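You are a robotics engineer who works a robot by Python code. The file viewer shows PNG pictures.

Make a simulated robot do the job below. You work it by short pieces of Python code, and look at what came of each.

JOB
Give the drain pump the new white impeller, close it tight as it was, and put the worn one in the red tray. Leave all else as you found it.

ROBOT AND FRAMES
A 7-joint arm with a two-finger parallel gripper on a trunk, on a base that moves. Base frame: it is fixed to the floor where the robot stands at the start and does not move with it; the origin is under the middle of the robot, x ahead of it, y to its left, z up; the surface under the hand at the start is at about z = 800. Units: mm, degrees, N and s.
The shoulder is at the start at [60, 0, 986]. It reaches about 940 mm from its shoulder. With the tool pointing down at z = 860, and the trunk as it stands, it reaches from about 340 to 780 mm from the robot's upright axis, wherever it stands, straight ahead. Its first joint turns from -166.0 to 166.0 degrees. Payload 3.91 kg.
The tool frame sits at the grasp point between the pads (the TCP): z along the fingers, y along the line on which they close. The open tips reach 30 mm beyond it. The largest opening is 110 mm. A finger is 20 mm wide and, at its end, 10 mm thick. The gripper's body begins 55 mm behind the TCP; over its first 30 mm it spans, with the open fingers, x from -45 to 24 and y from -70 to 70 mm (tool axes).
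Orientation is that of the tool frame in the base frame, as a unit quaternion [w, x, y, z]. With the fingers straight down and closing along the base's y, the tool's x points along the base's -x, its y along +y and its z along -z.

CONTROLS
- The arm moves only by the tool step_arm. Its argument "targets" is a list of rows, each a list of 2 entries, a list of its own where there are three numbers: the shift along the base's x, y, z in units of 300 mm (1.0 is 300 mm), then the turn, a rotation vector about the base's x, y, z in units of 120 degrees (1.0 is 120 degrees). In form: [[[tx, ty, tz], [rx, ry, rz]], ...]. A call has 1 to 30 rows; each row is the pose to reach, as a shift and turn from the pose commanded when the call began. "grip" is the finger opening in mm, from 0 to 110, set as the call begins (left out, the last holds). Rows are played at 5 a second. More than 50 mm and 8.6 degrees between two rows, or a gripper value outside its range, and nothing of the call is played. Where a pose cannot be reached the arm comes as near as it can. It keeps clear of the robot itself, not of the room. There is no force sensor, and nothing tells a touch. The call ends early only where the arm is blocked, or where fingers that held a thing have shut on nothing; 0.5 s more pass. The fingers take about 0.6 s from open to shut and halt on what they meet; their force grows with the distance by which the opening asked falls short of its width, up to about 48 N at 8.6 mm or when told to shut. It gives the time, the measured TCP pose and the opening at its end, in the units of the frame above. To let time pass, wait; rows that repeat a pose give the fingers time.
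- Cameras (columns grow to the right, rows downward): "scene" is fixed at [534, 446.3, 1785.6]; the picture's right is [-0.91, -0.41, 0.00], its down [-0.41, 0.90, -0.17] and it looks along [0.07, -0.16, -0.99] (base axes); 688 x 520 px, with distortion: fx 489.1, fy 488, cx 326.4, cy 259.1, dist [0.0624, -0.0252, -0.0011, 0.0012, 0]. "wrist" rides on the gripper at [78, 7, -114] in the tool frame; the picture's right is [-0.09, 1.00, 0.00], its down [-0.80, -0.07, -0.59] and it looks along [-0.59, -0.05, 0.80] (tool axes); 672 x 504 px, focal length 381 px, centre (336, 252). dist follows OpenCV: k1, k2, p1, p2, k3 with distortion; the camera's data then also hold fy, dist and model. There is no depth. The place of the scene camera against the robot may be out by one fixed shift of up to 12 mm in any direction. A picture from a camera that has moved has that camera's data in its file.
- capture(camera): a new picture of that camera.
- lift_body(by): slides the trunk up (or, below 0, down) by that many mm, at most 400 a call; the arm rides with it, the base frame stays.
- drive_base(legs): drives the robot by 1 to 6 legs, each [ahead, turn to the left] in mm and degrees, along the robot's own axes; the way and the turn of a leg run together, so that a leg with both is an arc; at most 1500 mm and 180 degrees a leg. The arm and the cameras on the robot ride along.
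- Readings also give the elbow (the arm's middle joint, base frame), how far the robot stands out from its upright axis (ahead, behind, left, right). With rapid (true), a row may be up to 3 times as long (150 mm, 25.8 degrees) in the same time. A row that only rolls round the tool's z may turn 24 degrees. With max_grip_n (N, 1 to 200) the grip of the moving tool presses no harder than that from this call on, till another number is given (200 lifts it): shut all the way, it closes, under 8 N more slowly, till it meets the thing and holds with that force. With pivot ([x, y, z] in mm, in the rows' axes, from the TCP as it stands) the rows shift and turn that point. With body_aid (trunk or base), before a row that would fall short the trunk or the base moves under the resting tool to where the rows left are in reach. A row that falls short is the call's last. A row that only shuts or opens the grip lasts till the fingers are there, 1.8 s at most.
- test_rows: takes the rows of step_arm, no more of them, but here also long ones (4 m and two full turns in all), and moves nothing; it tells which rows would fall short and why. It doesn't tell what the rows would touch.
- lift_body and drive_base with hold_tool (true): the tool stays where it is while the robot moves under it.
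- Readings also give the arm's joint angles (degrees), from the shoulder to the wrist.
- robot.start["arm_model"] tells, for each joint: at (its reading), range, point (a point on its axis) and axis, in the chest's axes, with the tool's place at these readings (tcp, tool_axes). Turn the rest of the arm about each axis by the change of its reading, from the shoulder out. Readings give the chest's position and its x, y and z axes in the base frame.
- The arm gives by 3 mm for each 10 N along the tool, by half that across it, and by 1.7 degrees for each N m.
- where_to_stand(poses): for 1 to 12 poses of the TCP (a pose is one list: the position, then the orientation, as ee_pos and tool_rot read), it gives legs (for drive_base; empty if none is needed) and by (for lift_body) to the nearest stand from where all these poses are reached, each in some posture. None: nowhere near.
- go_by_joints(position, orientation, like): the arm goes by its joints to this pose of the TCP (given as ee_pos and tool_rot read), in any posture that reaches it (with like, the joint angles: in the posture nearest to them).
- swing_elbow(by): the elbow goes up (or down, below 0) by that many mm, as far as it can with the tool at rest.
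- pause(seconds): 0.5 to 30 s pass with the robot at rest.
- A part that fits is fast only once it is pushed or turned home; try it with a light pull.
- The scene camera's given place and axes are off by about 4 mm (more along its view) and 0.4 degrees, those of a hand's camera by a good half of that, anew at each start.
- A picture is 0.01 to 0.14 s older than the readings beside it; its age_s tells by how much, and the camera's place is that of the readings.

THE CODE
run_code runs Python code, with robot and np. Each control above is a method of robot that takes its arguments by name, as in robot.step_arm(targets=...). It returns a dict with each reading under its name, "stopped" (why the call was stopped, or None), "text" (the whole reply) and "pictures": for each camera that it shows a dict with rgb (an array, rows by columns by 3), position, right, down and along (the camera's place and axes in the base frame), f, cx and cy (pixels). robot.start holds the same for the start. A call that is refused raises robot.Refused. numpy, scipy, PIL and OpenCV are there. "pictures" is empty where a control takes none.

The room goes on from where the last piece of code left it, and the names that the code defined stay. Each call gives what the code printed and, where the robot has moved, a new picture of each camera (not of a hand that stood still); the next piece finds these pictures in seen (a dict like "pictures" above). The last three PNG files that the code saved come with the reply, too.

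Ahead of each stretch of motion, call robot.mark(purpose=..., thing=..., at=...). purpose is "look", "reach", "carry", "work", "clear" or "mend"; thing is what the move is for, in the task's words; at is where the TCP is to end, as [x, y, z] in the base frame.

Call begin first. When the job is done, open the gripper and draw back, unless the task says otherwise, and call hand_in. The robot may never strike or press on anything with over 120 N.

Request:
begin()

```text
The code runs in /workdir/runs/start0.
clock: 0.0
ee_pos: [410.5, 37.0, 1060.6]
tool_rot: [0.0, 0.0, 1.0, 0.0]
opening: 110.0
joint angles: [-0.3, -3.5, 5.4, 116.3, 0.3, 67.2, 5.5]
elbow: [74.6, 2.4, 1369.9]
trunk travel left (down, up): [-431.0, 179.0]
robot x, y, heading: [-1.1, 2.4, 0.3]
stands out: [455.0, 250.0, 258.0, 258.0]
chest position: [-0.7, -0.8, 986.4]
chest axes: [[1.0, 0.0, 0.0], [0.0, 1.0, -0.0001], [0.0, 0.0001, 1.0]]
at 0 s; pictures: scene, wrist
```

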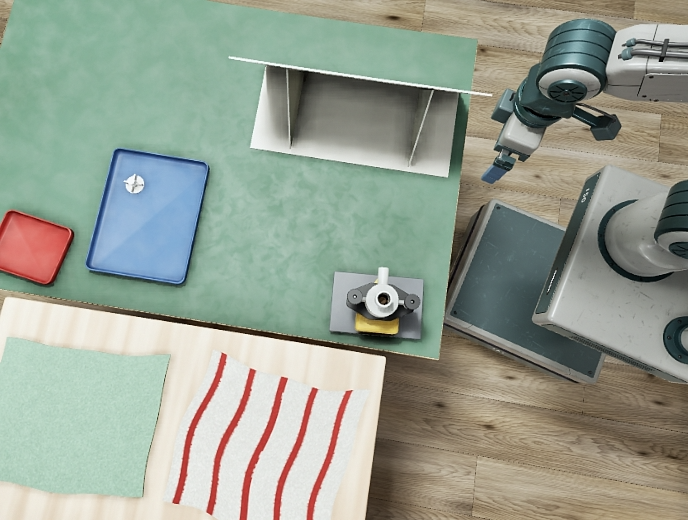

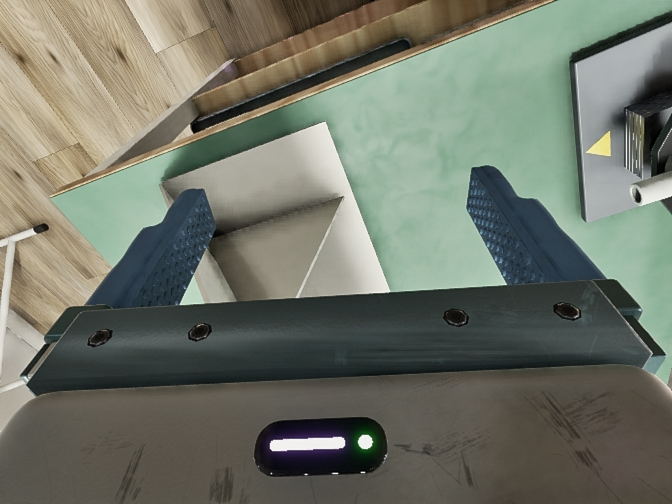

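```python
from PIL import Image
import cv2
print(robot.start.keys())
for k,v in robot.start.items():
    if k not in('pictures',): print(k, v)
P=robot.start['pictures']
for c in P:
    print(c,{k:v for k,v in P[c].items() if k!='rgb'})
def crop(p,box,s,name):
    im=Image.fromarray(np.asarray(p['rgb']).astype(np.uint8)).crop(box)
    im=im.resize((int(im.width*s),int(im.height*s)),Image.BICUBIC); im.save(name)
crop(P['scene'],(320,250,440,350),8,'a.png')
crop(P['scene'],(0,130,220,300),4.5,'b.png')
crop(P['wrist'],(540,0,672,240),4,'c.png')
```

```text
dict_keys(['stopped', 'text', 'clock', 'ee_pos', 'tool_rot', 'opening', 'joint angles', 'elbow', 'trunk travel left (down, up)', 'robot x, y, heading', 'stands out', 'chest position', 'chest axes', 'pictures', 'arm_model'])
stopped None
text clock: 0.0
ee_pos: [410.5, 37.0, 1060.6]
tool_rot: [0.0, 0.0, 1.0, 0.0]
opening: 110.0
joint angles: [-0.3, -3.5, 5.4, 116.3, 0.3, 67.2, 5.5]
elbow: [74.6, 2.4, 1369.9]
trunk travel left (down, up): [-431.0, 179.0]
robot x, y, heading: [-1.1, 2.4, 0.3]
stands out: [455.0, 250.0, 258.0, 258.0]
chest position: [-0.7, -0.8, 986.4]
chest axes: [[1.0, 0.0, 0.0], [0.0, 1.0, -0.0001], [0.0, 0.0001, 1.0]]
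clock 0.0
ee_pos [410.5, 37.0, 1060.6]
tool_rot [0.0, 0.0, 1.0, 0.0]
opening 110.0
joint angles [-0.3, -3.5, 5.4, 116.3, 0.3, 67.2, 5.5]
elbow [74.6, 2.4, 1369.9]
trunk travel left (down, up) [-431.0, 179.0]
robot x, y, heading [-1.1, 2.4, 0.3]
stands out [455.0, 250.0, 258.0, 258.0]
chest position [-0.7, -0.8, 986.4]
chest axes [[1.0, 0.0, 0.0], [0.0, 1.0, -0.0001], [0.0, 0.0001, 1.0]]
arm_model {'at': [-0.31, -3.48, 5.36, 116.27, 0.35, 67.21, 5.52], 'range': [[-164.0, 164.0], [-84.0, 118.0], [-147.0, 147.0], [2.0, 147.0], [-164.0, 164.0], [-115.0, 115.0], [-172.0, 172.0]], 'point': [[60.0, -0.1, -159.9], [60.0, -0.1, 0.1], [53.1, -0.1, 113.9], [74.5, 3.5, 381.6], [191.8, 15.1, 373.1], [410.2, 36.2, 280.9], [410.2, 36.2, 210.9]], 'axis': [[0.0, 0.0001, -1.0], [-0.0054, 1.0, 0.0001], [-0.0607, -0.0004, 0.9982], [-0.0986, 0.9951, -0.0056], [0.9176, 0.0887, -0.3875], [-0.0962, 0.9954, 0.0], [-0.0001, 0.0, -1.0]], 'slides': [False, False, False, False, False, False, False], 'tcp': [410.2, 36.2, 75.9], 'tool_axes': [[-1.0, 0.0, 0.0001], [0.0, 1.0, 0.0], [-0.0001, 0.0, -1.0]]}
scene {'position': array([ 534. ,  446.3, 1785.6]), 'right': array([-0.9103, -0.414 ,  0.    ]), 'down': array([-0.4079,  0.8966, -0.1723]), 'along': array([ 0.0713, -0.1568, -0.9851]), 'f': 489.1, 'cx': 326.4, 'cy': 259.1, 'fy': 488.0, 'dist': array([ 0.0624, -0.0252, -0.0011,  0.0012,  0.    ]), 'model': 'radial', 'age_s': 0.041}
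wrist {'position': array([ 333. ,   43.3, 1175.2]), 'right': array([ 8.700e-02,  9.962e-01, -1.000e-04]), 'down': array([ 0.8011, -0.07  ,  0.5945]), 'along': array([ 0.5923, -0.0517, -0.8041]), 'f': 381.1, 'cx': 336.0, 'cy': 252.0, 'age_s': 0.024}
at 0 s; pictures: a.png, b.png, c.png
```

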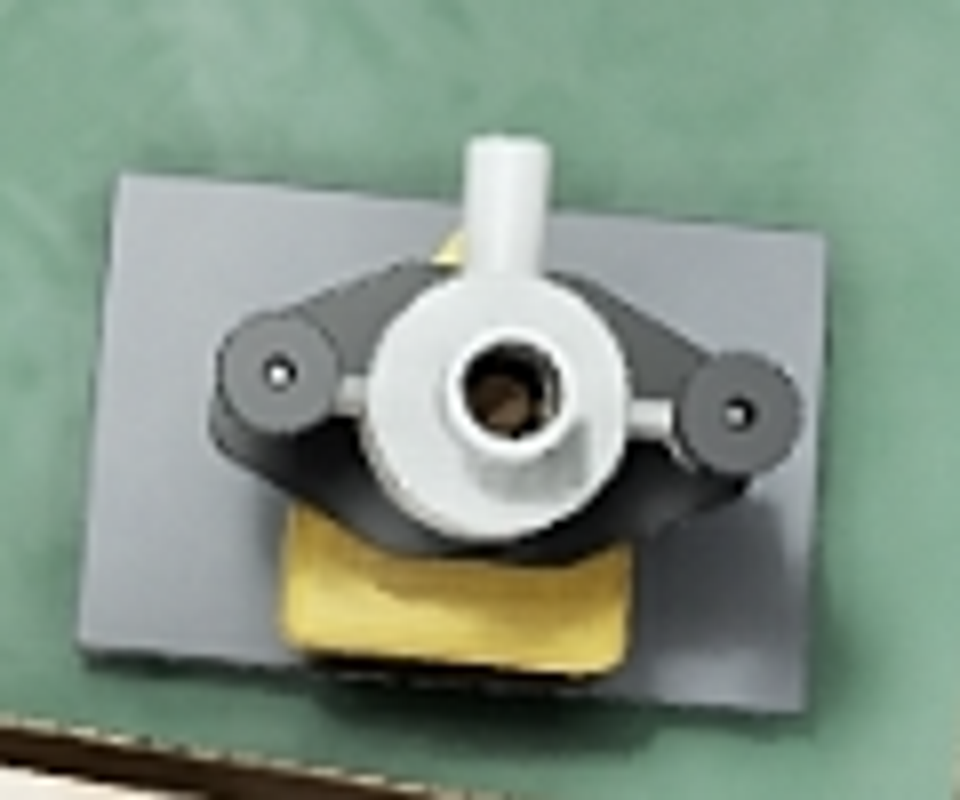

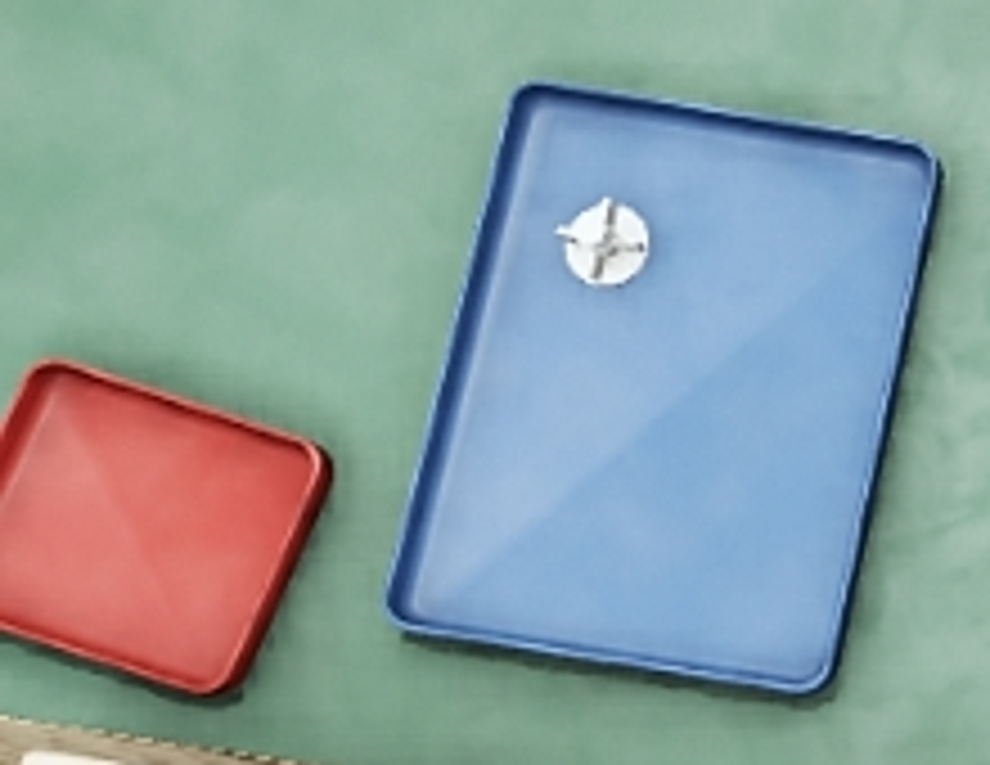

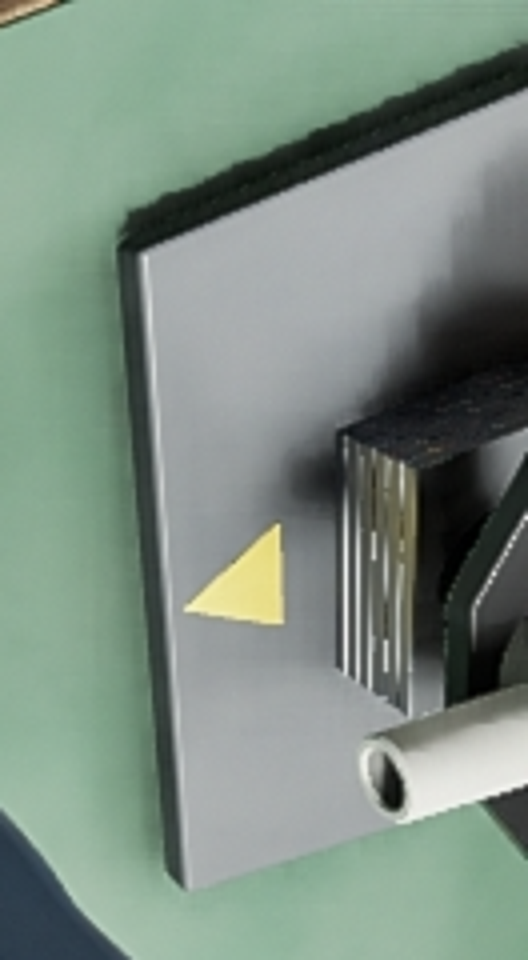

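```python
from scipy.spatial.transform import Rotation as Rot
np.set_printoptions(precision=2,suppress=True)
def ray(p,u,v):
    fx=p['f']; fy=p.get('fy',fx)
    if p.get('dist') is not None:
        K=np.array([[fx,0,p['cx']],[0,fy,p['cy']],[0,0,1.]])
        x,y=cv2.undistortPoints(np.array([[[u,v]]],float),K,np.array(p['dist'],float))[0,0]
    else: x,y=(u-p['cx'])/fx,(v-p['cy'])/fy
    d=np.array(p['right'])*x+np.array(p['down'])*y+np.array(p['along'])
    return np.array(p['position'],float),d/np.linalg.norm(d)
def onz(p,u,v,z):
    o,d=ray(p,u,v); return o+d*(z-o[2])/d[2]
def proj(p,X):
    X=np.atleast_2d(np.array(X,float))-np.array(p['position'])
    c=np.stack([X@np.array(p['right']),X@np.array(p['down']),X@np.array(p['along'])],1)
    fx=p['f']; fy=p.get('fy',fx)
    K=np.array([[fx,0,p['cx']],[0,fy,p['cy']],[0,0,1.]])
    dist=np.array(p['dist'],float) if p.get('dist') is not None else np.zeros(5)
    return cv2.projectPoints(c,np.zeros(3),np.zeros(3),K,dist)[0][:,0].squeeze()
def tri(obs):
    A=np.zeros((3,3));b=np.zeros(3);R=[]
    for p,u,v in obs:
        o,d=ray(p,u,v);M=np.eye(3)-np.outer(d,d);A+=M;b+=M@o;R.append((o,M))
    X=np.linalg.solve(A,b)
    return X,[round(float(np.linalg.norm(M@(X-o))),2) for o,M in R]
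S0=P['scene'];W0=P['wrist']
def a(x,y): return 320+x/8-.5,250+y/8-.5
def c(x,y): return 540+x/4-.5,y/4-.5
print('plate corner', tri([(S0,*a(828,237)),(W0,*c(143,252))]))
print('plate corner2', tri([(S0,*a(120,174)),(W0,*c(188,888))]))
print('outlet', tri([(S0,*a(508,145)),(W0,*c(384,778))]))
for z in (880,900,920,940):
    print(z,[onz(S0,*a(*q),z) for q in [(280,372),(740,413),(508,390)]])
def b(x,y): return x/4.5-.5,130+y/4.5-.5
print('imp',onz(S0,*b(607,245),810))
print('blue',[onz(S0,*b(*q),815) for q in [(515,80),(945,148),(830,697),(383,630)]])
print('red',[onz(S0,*b(*q),815) for q in [(40,355),(335,447),(222,700),(0,630),(130,520)]])
print('table',[onz(S0,*q,800) for q in [(477,39),(439,359),(0,290)]])
print('stand',[onz(S0,*q,800) for q in [(251,148),(449,177),(458,96)]])
print('stand top',[[onz(S0,*q,z) for q in [(229,58),(491,95)]] for z in (950,1000,1050)])
crop(S0,(200,20,520,200),3,'a.png')
crop(W0,(0,0,672,504),1.6,'b.png')
```

```text
plate corner (array([413.55, 246.9 , 809.16]), [2.43, 2.43])
plate corner2 (array([581.49, 305.39, 810.31]), [2.6, 2.6])
outlet (array([498.83, 275.17, 896.77]), [2.08, 2.08])
880 [array([523.3 , 343.96, 880.  ]), array([422.94, 308.64, 880.  ]), array([473.65, 325.92, 880.  ])]
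900 [array([523.54, 346.22, 900.  ]), array([425.39, 311.68, 900.  ]), array([474.98, 328.58, 900.  ])]
920 [array([523.77, 348.48, 920.  ]), array([427.85, 314.72, 920.  ]), array([476.31, 331.24, 920.  ])]
940 [array([524.01, 350.74, 940.  ]), array([430.3 , 317.76, 940.  ]), array([477.65, 333.9 , 940.  ])]
imp [1030.15  311.66  810.  ]
blue [array([1102.49,  259.86,  815.  ]), array([909.64, 206.54, 815.  ]), array([840.88, 455.71, 815.  ]), array([1032.1 ,  509.72,  815.  ])]
red [array([1229.31,  462.66,  815.  ]), array([1091.69,  445.85,  815.  ]), array([1079.49,  565.33,  815.  ]), array([1181.1 ,  577.52,  815.  ]), array([1155.8 ,  511.86,  815.  ])]
table [array([ 508.87, -290.17,  800.  ]), array([321.42, 379.71, 800.  ]), array([1168.9 ,  614.72,  800.  ])]
stand [array([850.14, 137.58, 800.  ]), array([444.14,  24.08, 800.  ]), array([ 495.85, -151.31,  800.  ])]
stand top [[array([914.47,  44.39, 950.  ]), array([448.09, -86.04, 950.  ])], [array([ 891.7 ,   68.44, 1000.  ]), array([ 453.23,  -54.19, 1000.  ])], [array([ 868.94,   92.48, 1050.  ]), array([ 458.38,  -22.33, 1050.  ])]]
at 0 s; pictures: a.png, b.png
```

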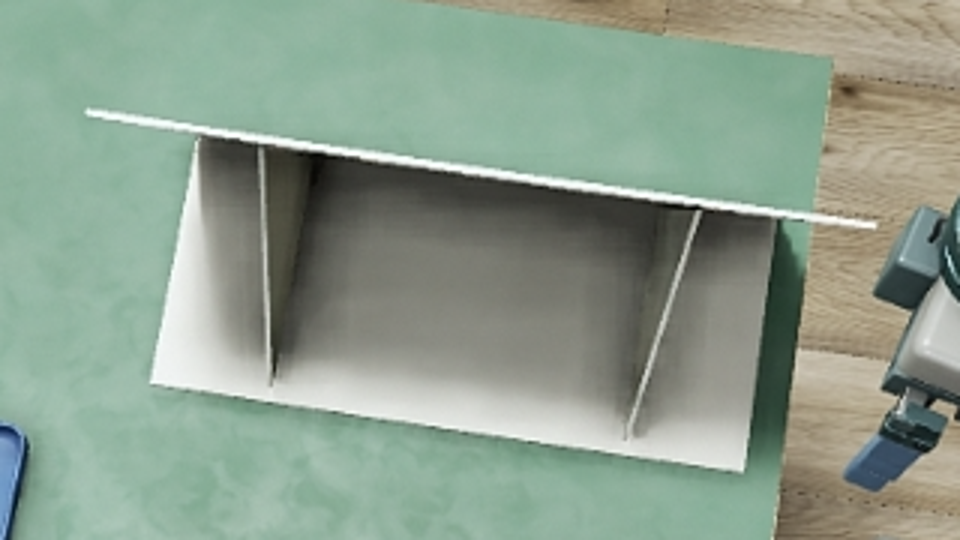

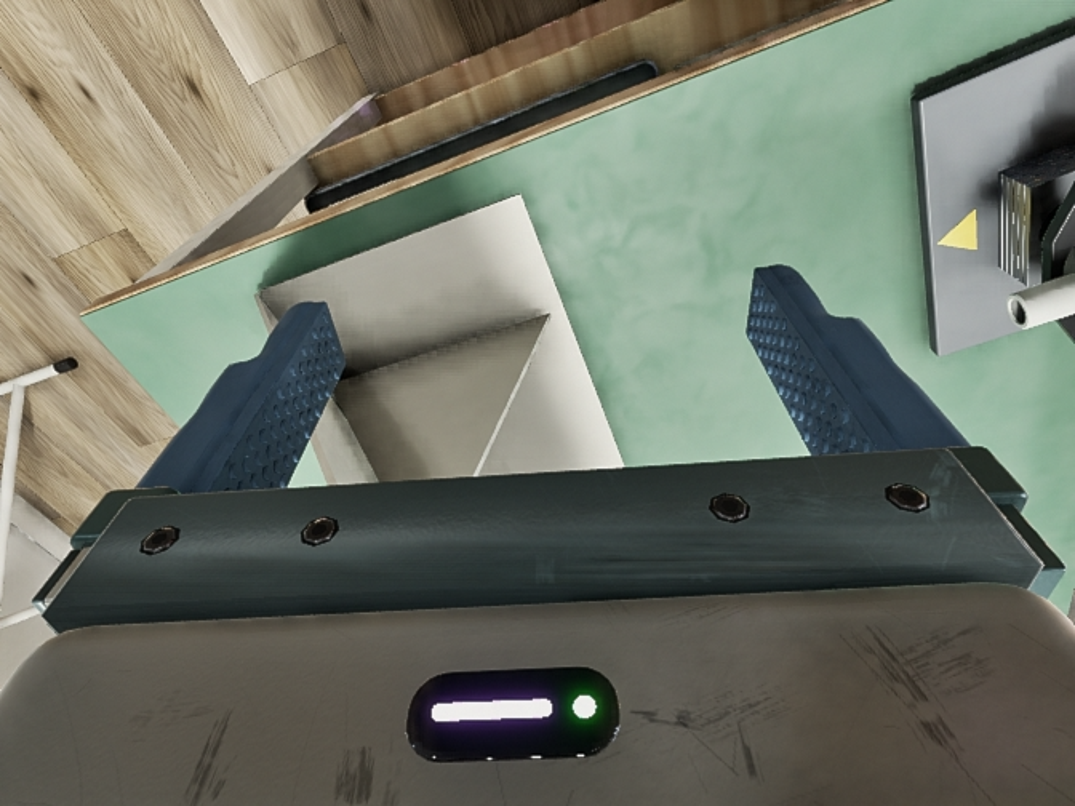

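```python
R0=Rot.from_quat([0,1,0,0])
def q2R(q): return Rot.from_quat([q[1],q[2],q[3],q[0]])
def R2q(R): x,y,z,w=R.as_quat(); return [float(w),float(x),float(y),float(z)]
def Ry(yaw): return Rot.from_euler('z',yaw,degrees=True)*R0
cmd={'p':np.array(robot.start['ee_pos'],float),'R':q2R(robot.start['tool_rot'])}
log=[]
def yawof(R): 
    return (R*R0.inv()).as_euler('zyx',degrees=True)
def rep(r):
    print('t',r['clock'],'pos',r['ee_pos'],'ypr',yawof(q2R(r['tool_rot'])),'open',r['opening'],'stop',r['stopped'],'J',r['joint angles'],'| cmd',cmd['p'])
def rows_for(poses):
    return [[list(map(float,(np.array(p)-cmd['p'])/300)),list(map(float,(R*cmd['R'].inv()).as_rotvec(degrees=True)/120))] for p,R in poses]
def play(poses,quiet=False,**kw):
    global last
    for i in range(0,len(poses),30):
        ch=poses[i:i+30]
        r=robot.step_arm(targets=rows_for(ch),**kw); last=r; log.append(r)
        if r['stopped']:
            cmd['p']=np.array(r['ee_pos'],float);cmd['R']=q2R(r['tool_rot']); print(r['text']); rep(r); return r
        cmd['p']=np.array(ch[-1][0],float);cmd['R']=ch[-1][1]
    if not quiet: rep(r)
    return r
def seg(p0,Ra,p1,Rb,step=40,ang=7.5,ease=True,nmin=1):
    p0=np.array(p0,float);p1=np.array(p1,float);rv=(Rb*Ra.inv()).as_rotvec(degrees=True)
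    n=max(np.linalg.norm(p1-p0)/step,np.linalg.norm(rv)/ang)
    if ease and n>1.5:
        n=int(np.ceil(n+1)); w=np.ones(n); w[0]=w[-1]=.5
    else:
        n=max(nmin,int(np.ceil(n))); w=np.ones(n)
    s=np.cumsum(w)/w.sum()
    return [(p0+(p1-p0)*t,Rot.from_rotvec(rv*t,degrees=True)*Ra) for t in s]
def go(p,R=None,step=40,ang=7.5,**kw):
    R=cmd['R'] if R is None else R
    return play(seg(cmd['p'],cmd['R'],p,R,step,ang),**kw)
print(onz(W0,45,228,0),onz(W0,0,390,0),onz(S0,10,20,800),onz(S0,0,45,800))
robot.mark(purpose='reach',thing='near thumb nut of the drain pump',at=[428,315,940])
r=go([425,225,1030],Ry(19.4)); W1=r['pictures']['wrist']
```

```text
[  996.98 -1085.12     0.  ] [ 1941.25 -1863.72     0.  ] [1449.03   94.24  800.  ] [1438.65  154.58  800.  ]
t 1.7 pos [425.3, 224.5, 1031.5] ypr [19.34  0.07 -0.25] open 110.0 stop None J [-15.0, 9.6, 18.7, 106.9, -3.5, 64.1, 15.6] | cmd [ 425.  225. 1030.]
Traceback (most recent call last):
  File "code3", line 38, in <module>
    r=go([425,225,1030],Ry(19.4)); W1=r['pictures']['wrist']
                                      ~~~~~~~~~~~~~^^^^^^^^^
KeyError: 'wrist'
at 2 s; pictures: scene, wrist
```

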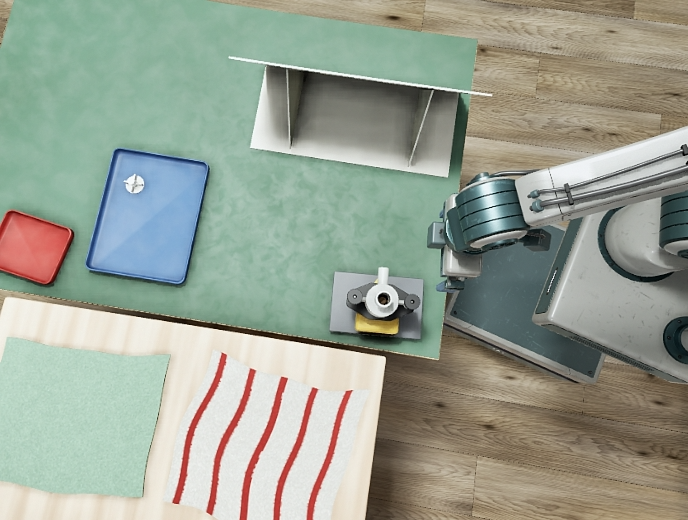

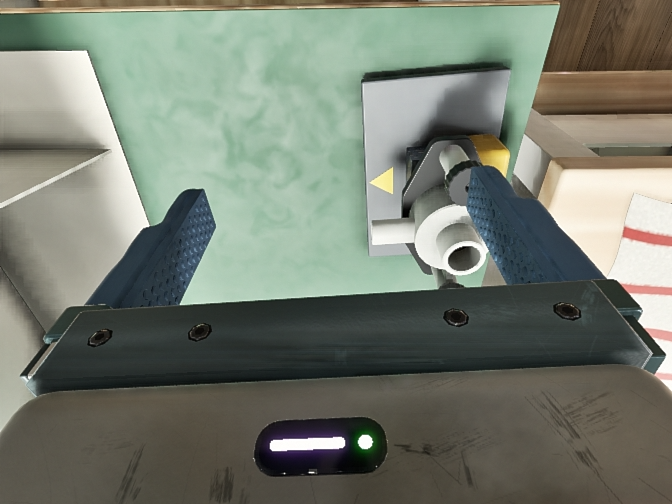

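```python
W1=seen['wrist'];S1=seen['scene']
crop(W1,(350,110,530,300),5,'a.png')
print({k:v for k,v in W1.items() if k!='rgb'})
print('inlet',tri([(S0,*a(508,390)),(W1,465,257)]))
print('nut',tri([(S0,*a(740,413)),(W1,468,186)]))
print('corner',tri([(S0,*a(828,237)),(W0,*c(143,252)),(W1,363,82)]))
print('corner',tri([(W0,*c(143,252)),(W1,363,82)]))
print('corner2',tri([(W0,*c(188,888)),(W1,369,256)]))
print('outlet', tri([(W1,371,232),(W0,*c(384,778))]))
```

```text
{'position': array([ 348.1,  205.5, 1144.2]), 'right': array([-0.25,  0.97, -0.  ]), 'down': array([0.78, 0.2 , 0.59]), 'along': array([ 0.57,  0.15, -0.81]), 'f': 381.1, 'cx': 336.0, 'cy': 252.0, 'age_s': 0.027}
inlet (array([478.54, 331.9 , 934.25]), [1.77, 1.77])
nut (array([430.74, 314.05, 926.56]), [2.67, 2.67])
corner (array([413.54, 246.01, 809.26]), [2.91, 2.16, 1.52])
corner (array([414.02, 244.09, 812.25]), [0.99, 0.99])
corner2 (array([580.67, 301.25, 813.95]), [0.49, 0.49])
outlet (array([497.72, 270.84, 900.45]), [0.63, 0.63])
at 2 s; pictures: a.png
```

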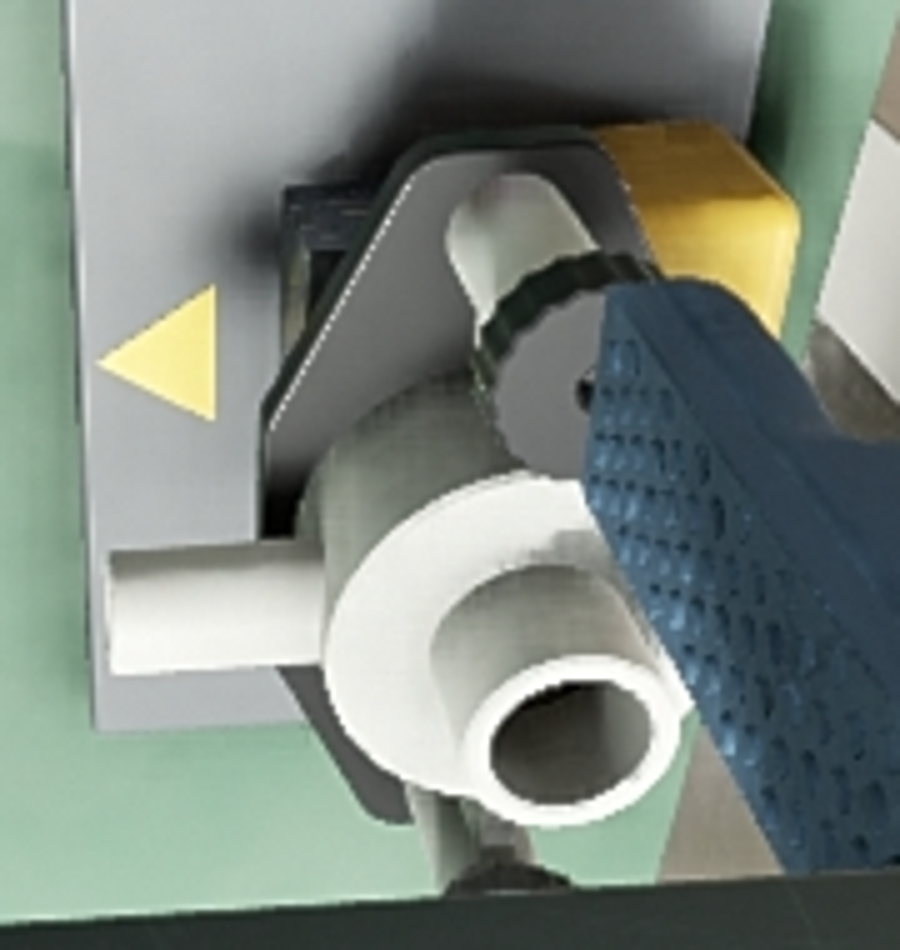

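```python
r=go([430,311,992],Ry(19.4),grip=44)
W2=robot.capture(camera='wrist')['pictures']['wrist']
crop(W2,(236,100,436,300),5,'a.png')
```

```text
t 3.0 pos [430.6, 311.8, 992.0] ypr [19.34 -0.06 -0.34] open 44.0 stop None J [-23.6, 19.9, 20.7, 99.9, -7.9, 61.8, 27.6] | cmd [430. 311. 992.]
at 3 s; pictures: scene, wrist, a.png
```

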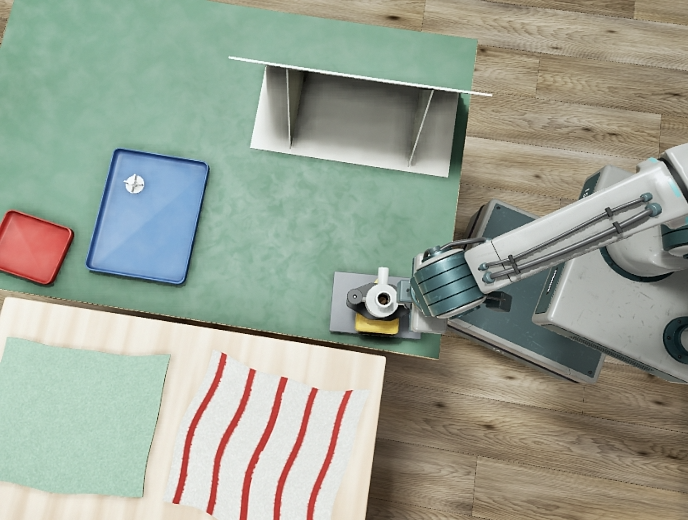

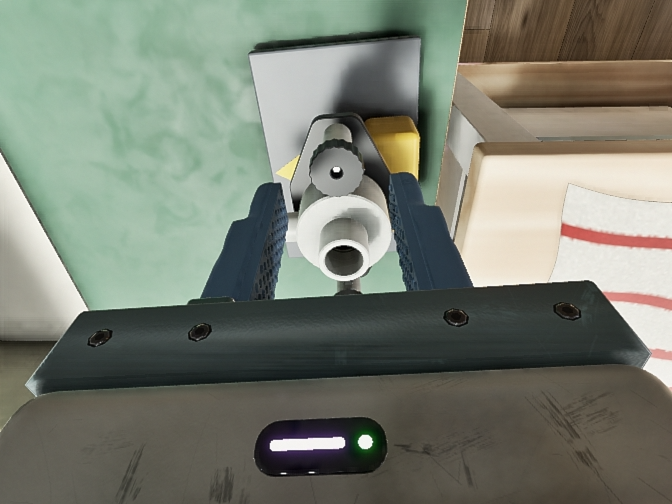

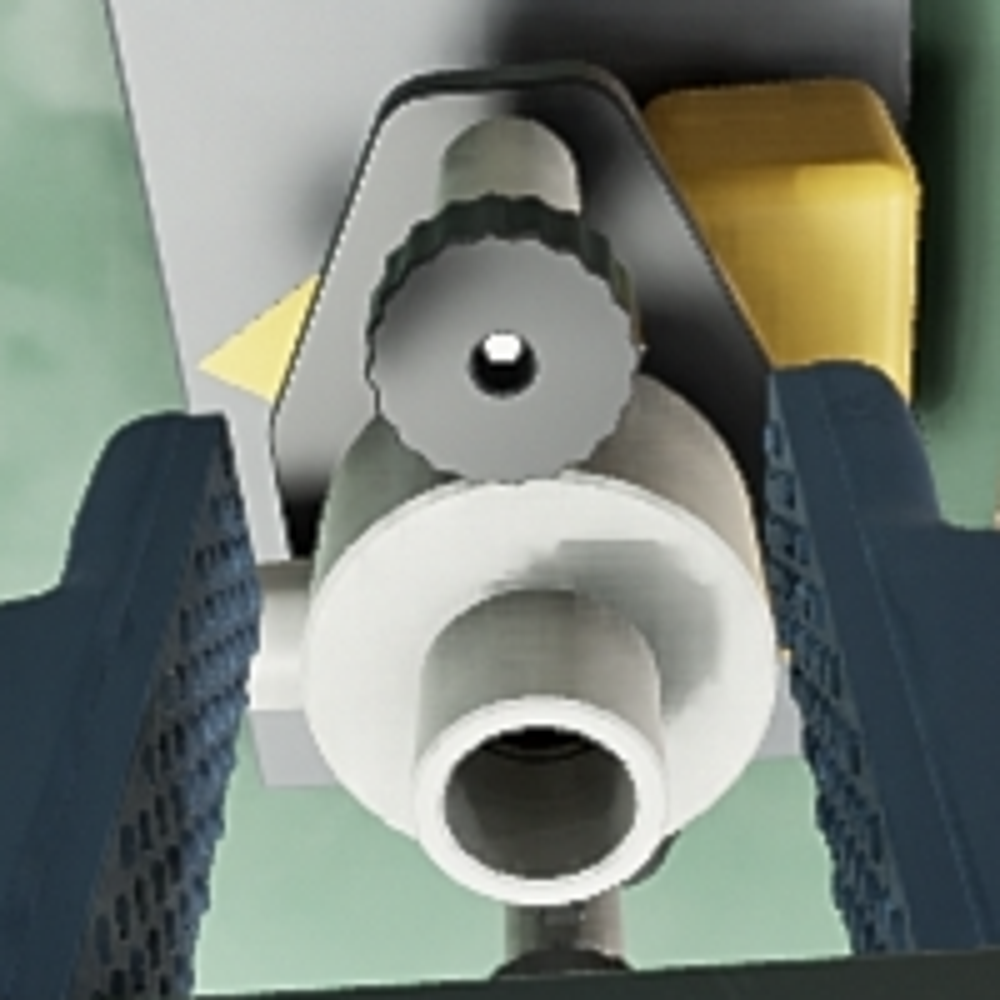

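```python
def w1(x,y): return 350+x/5-.5,110+y/5-.5
def w2(x,y): return 236+x/5-.5,100+y/5-.5
print('inlet',tri([(W1,*w1(570,742)),(W2,*w2(540,803))]))
print('nut',tri([(W1,*w1(600,392)),(W2,*w2(503,362))]))
print('tri tip',tri([(W1,*w1(97,363)),(W2,*w2(197,365))]), tri([(W1,*w1(97,363)),(W0,*c(184,608))]))
print('corner',tri([(W2,249,53),(W1,363,82)]))
def tool2base(r,X): return np.array(r['ee_pos'])+q2R(r['tool_rot']).apply(X)
for X in [(10,-22,30),(10,22,30),(-10,-22,30),(-10,22,30)]:
    print(X,(proj(W2,tool2base(r,X))+.5-[236,100])*5)
for X in [(10,-55,30),(10,55,30),(-10,-55,30),(-10,55,30)]:
    print(X,proj(W0,tool2base(robot.start,X)))
Rt=q2R(r['tool_rot'])
print(Rt.inv().apply(W2['position']-np.array(r['ee_pos'])),[np.round(Rt.inv().apply(W2[k]),4).tolist() for k in('right','down','along')])
crop(W1,(140,150,260,270),7,'a.png')
crop(W0,(440,140,560,260),7,'b.png')
```

```text
inlet (array([480.35, 329.57, 935.13]), [0.06, 0.06])
nut (array([432.65, 312.88, 928.34]), [0.42, 0.42])
tri tip (array([499.04, 276.26, 807.71]), [0.05, 0.05]) (array([496.11, 274.6 , 815.86]), [0.62, 0.62])
corner (array([413.5 , 244.52, 808.9 ]), [0.17, 0.17])
(10, -22, 30) [220.63 423.01]
(10, 22, 30) [748.47 380.6 ]
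(-10, -22, 30) [259.2  625.11]
(-10, 22, 30) [750.57 588.2 ]
(10, -55, 30) [204.09 186.02]
(10, 55, 30) [470.86 164.49]
(-10, -55, 30) [217.09 226.24]
(-10, 55, 30) [465.22 207.63]
[  79.41    7.12 -115.06] [[-0.0856, 0.9962, -0.0034], [-0.8018, -0.0709, -0.5934], [-0.5915, -0.048, 0.805]]
at 3 s; pictures: a.png, b.png
```

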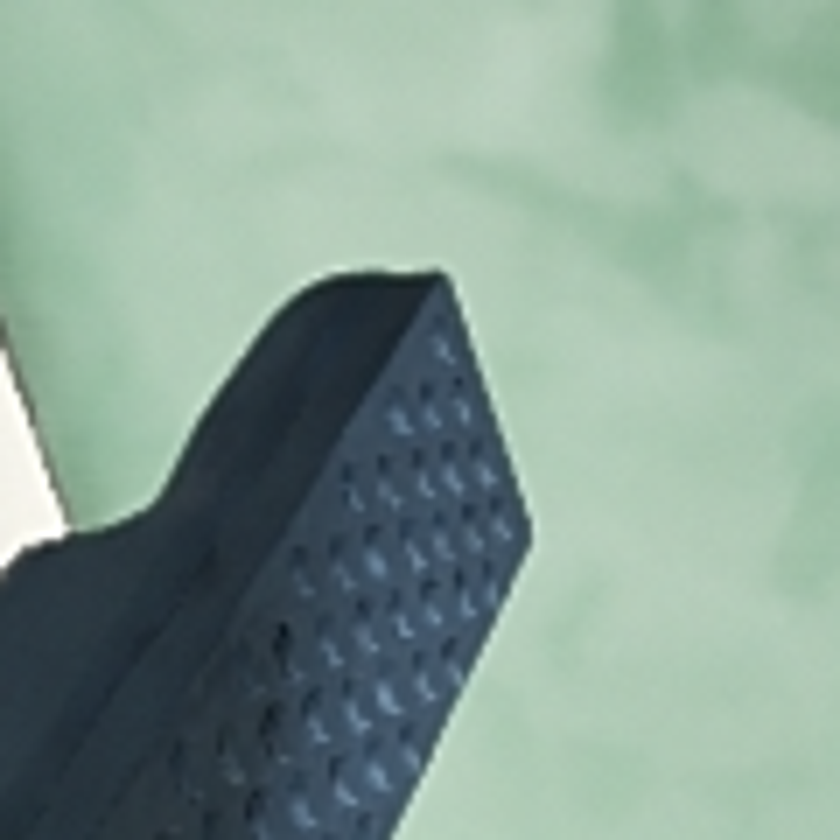

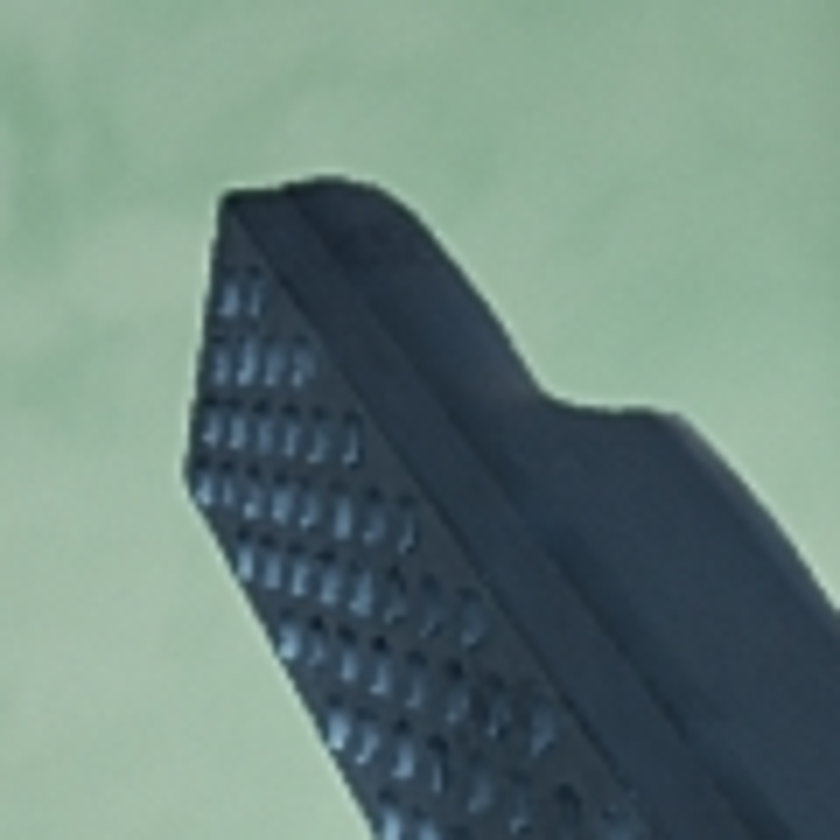

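```python
for W,pp,yw in [(W0,[410.2,36.2,1061.5],0),(W1,[425,225,1030],19.4),(W2,[430,311,992],19.4)]:
    Rt=Ry(yw)
    print(Rt.inv().apply(W['position']-np.array(pp)),[np.round(Rt.inv().apply(W[k]),4).tolist() for k in('right','down','along')])
print(log[-1]['text'])
# tool-frame camera
TC={'position':np.array([78,7,-114.]),'f':381.1,'cx':336.,'cy':252.}
for k in('right','down','along'): TC[k]=R0.inv().apply(W0[k])
for X in [(10,-55,30),(-10,-55,30),(10,55,30),(-10,55,30),(10,-22,30),(10,22,30)]: print(X,proj(TC,X))
print(w2(222,415),w2(772,372))
def circ(c,rad,n=90):
    t=np.linspace(0,2*np.pi,n); return np.array(c,float)+rad*np.stack([np.cos(t),np.sin(t),0*t],1)
def overlay(p,box,s,name,curves,gam=1.0):
    im=np.asarray(p['rgb']).astype(np.uint8)
    im=(255*(im/255.)**gam).astype(np.uint8)
    im=Image.fromarray(im).crop(box)
    im=np.array(im.resize((int(im.width*s),int(im.height*s)),Image.BICUBIC))
    cols=[(255,0,0),(0,255,0),(0,128,255),(255,0,255),(255,160,0),(0,255,255)]
    for i,C in enumerate(curves):
        q=(np.atleast_2d(proj(p,C))+.5-np.array(box[:2]))*s
        for x,y in q: cv2.circle(im,(int(round(x)),int(round(y))),1,cols[i%6],-1)
    Image.fromarray(im).save(name)
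N1=np.array([432.65,312.88]);C=np.array([480.35,329.57]);N2=2*C-N1
cur=[circ([*N1,928.3],13.5),circ([*N1,918],13.5),circ([*C,935.1],14),circ([*C,914],28),circ([*N1,872],9),circ([*N2,918],13.5)]
overlay(W2,(276,100,406,300),6,'a.png',cur,.7);overlay(W1,(380,120,510,300),6,'b.png',cur,.7)
```

```text
[  77.2    7.1 -113.7] [[-0.087, 0.9962, 0.0001], [-0.8011, -0.07, -0.5945], [-0.5923, -0.0517, 0.8041]]
[  79.01    7.15 -114.2 ] [[-0.0878, 0.9962, 0.0019], [-0.8024, -0.0696, -0.5929], [-0.5904, -0.0537, 0.8053]]
[  78.45    8.44 -115.1 ] [[-0.0867, 0.9962, 0.0026], [-0.8023, -0.0683, -0.593], [-0.5906, -0.0534, 0.8053]]
clock: 3.0
ee_pos: [430.6, 311.8, 992.0]
tool_rot: [0.0, -0.168, 0.986, -0.003]
opening: 44.0
joint angles: [-23.6, 19.9, 20.7, 99.9, -7.9, 61.8, 27.6]
elbow: [203.1, 78.2, 1328.3]
joints allow a turn about the tool's z of: [160.0, -250.0]
trunk travel left (down, up): [-431.0, 179.0]
robot x, y, heading: [-1.1, 2.4, 0.3]
stands out: [487.0, 250.0, 372.0, 258.0]
chest position: [-0.7, -0.8, 986.4]
chest axes: [[1.0, 0.0001, 0.0], [-0.0001, 1.0, -0.0001], [0.0, 0.0001, 1.0]]
(10, -55, 30) [202.4  187.89]
(-10, -55, 30) [215.53 228.01]
(10, 55, 30) [469.37 166.41]
(-10, 55, 30) [463.83 209.45]
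(10, -22, 30) [280.47 181.61]
(10, 22, 30) [387.23 173.02]
(279.9, 182.5) (389.9, 173.9)
at 3 s; pictures: a.png, b.png
```

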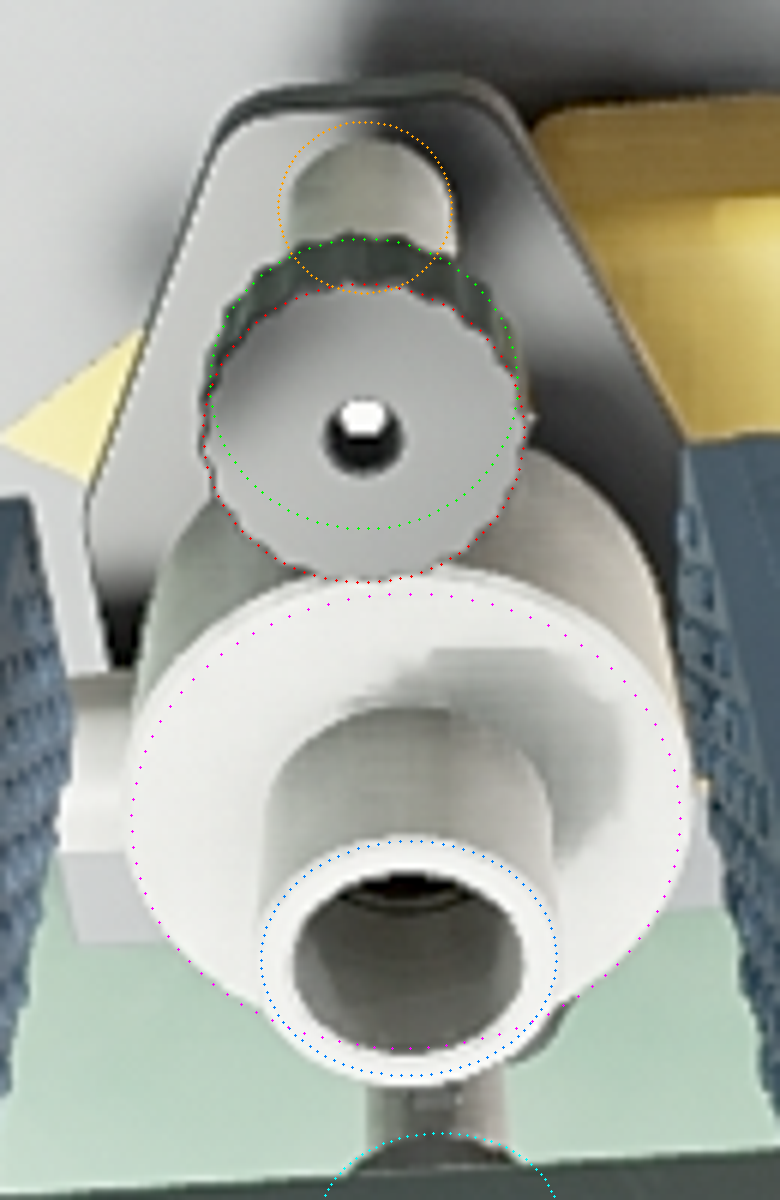

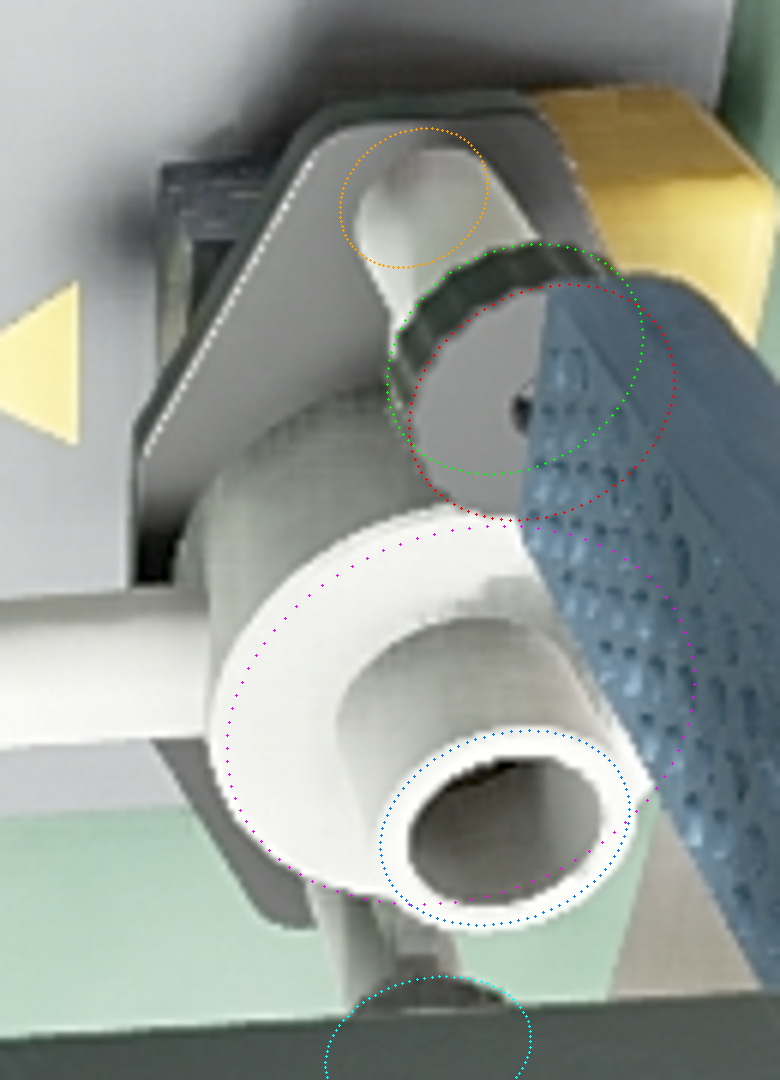

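```python
for uv in [(161,222),(143,229),(181,191)]:
    o,d=ray(TC,*uv); print(o+d*(9-o[0])/d[0])
def cap(c='wrist'): return robot.capture(camera=c)['pictures'][c]
robot.mark(purpose='reach',thing='near thumb nut of the drain pump',at=[432.6,312.5,946])
r=go([432.6,312.5,970],Ry(-110),ang=8.4,grip=38)
W3=cap(); print(r['text'])
overlay(W3,(216,100,456,300),4,'a.png',cur+[circ([*N2,928.3],13.5)],.7)
```

```text
[  9.   -64.02   5.99]
[  9.   -69.19   1.93]
[  9.   -64.73  30.73]
t 6.8 pos [432.0, 311.7, 971.2] ypr [-110.04    0.16    0.03] open 38.0 stop None J [-42.6, 20.5, -3.4, 101.3, 1.5, 58.3, 148.7] | cmd [432.6 312.5 970. ]
clock: 6.8
ee_pos: [432.0, 311.7, 971.2]
tool_rot: [-0.001, 0.819, 0.573, -0.001]
opening: 38.0
joint angles: [-42.6, 20.5, -3.4, 101.3, 1.5, 58.3, 148.7]
elbow: [184.4, 113.4, 1329.6]
joints allow a turn about the tool's z of: [30.0, -360.0]
trunk travel left (down, up): [-431.0, 179.0]
robot x, y, heading: [-1.1, 2.4, 0.3]
stands out: [494.0, 250.0, 409.0, 258.0]
chest position: [-0.6, -0.7, 986.4]
chest axes: [[1.0, 0.0, -0.0001], [0.0, 1.0, -0.0002], [0.0001, 0.0002, 1.0]]
at 7 s; pictures: scene, wrist, a.png
```

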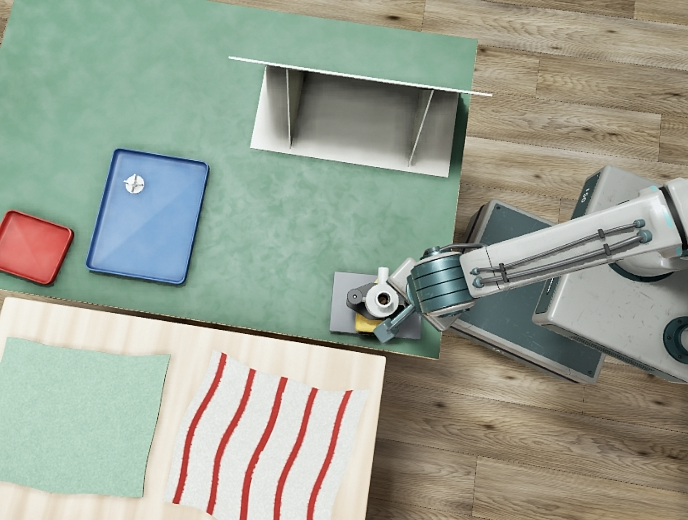

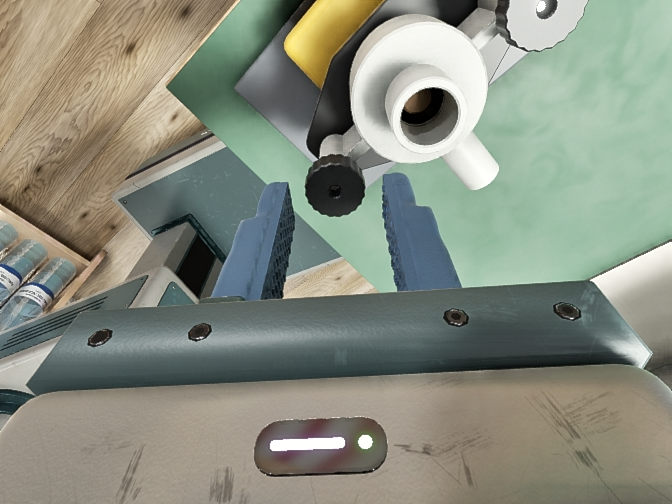

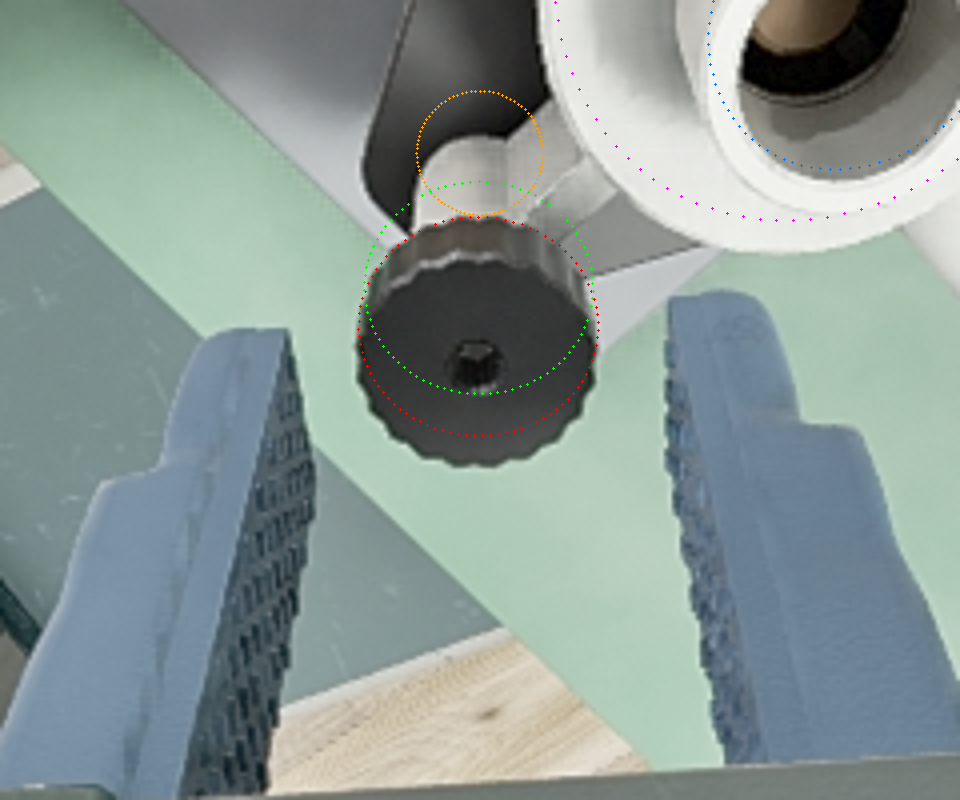

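```python
print({k:np.round(v,4).tolist() for k,v in W3.items() if k!='rgb'})
def tiles(items,name,h=14,s=10,cols=4,gam=1.0):
    rows=(len(items)+cols-1)//cols
    out=np.zeros((rows*2*h*s,cols*2*h*s,3),np.uint8)
    for i,(p,u,v) in enumerate(items):
        im=(255*(np.asarray(p['rgb'])/255.)**gam).astype(np.uint8)
        im=Image.fromarray(im).crop((u-h,v-h,u+h,v+h)).resize((2*h*s,2*h*s),Image.BICUBIC)
        im=np.array(im); c0=int((h+.5)*s)
        cv2.drawMarker(im,(c0,c0),(255,0,0),cv2.MARKER_CROSS,9,1)
        out[(i//cols)*2*h*s:(i//cols+1)*2*h*s,(i%cols)*2*h*s:(i%cols+1)*2*h*s]=im
    Image.fromarray(out).save(name)
tiles([(W0,575,62),(W1,363,82),(W2,249,53),(S0,423,279),(W1,510,69),(W2,420,38),(W3,235,88),(S0,420,338),(W1,559,5),(W3,167,88),(S0,439,359),(W1,369,256)],'a.png')
crop(W3,(340,0,600,200),4,'b.png')
```

```text
{'position': [466.0, 382.5, 1085.4], 'right': [0.9058, -0.4237, -0.0017], 'down': [-0.3396, -0.7283, 0.5953], 'along': [-0.2535, -0.5386, -0.8035], 'f': 381.1, 'cx': 336.0, 'cy': 252.0, 'age_s': 0.031}
at 7 s; pictures: a.png, b.png
```

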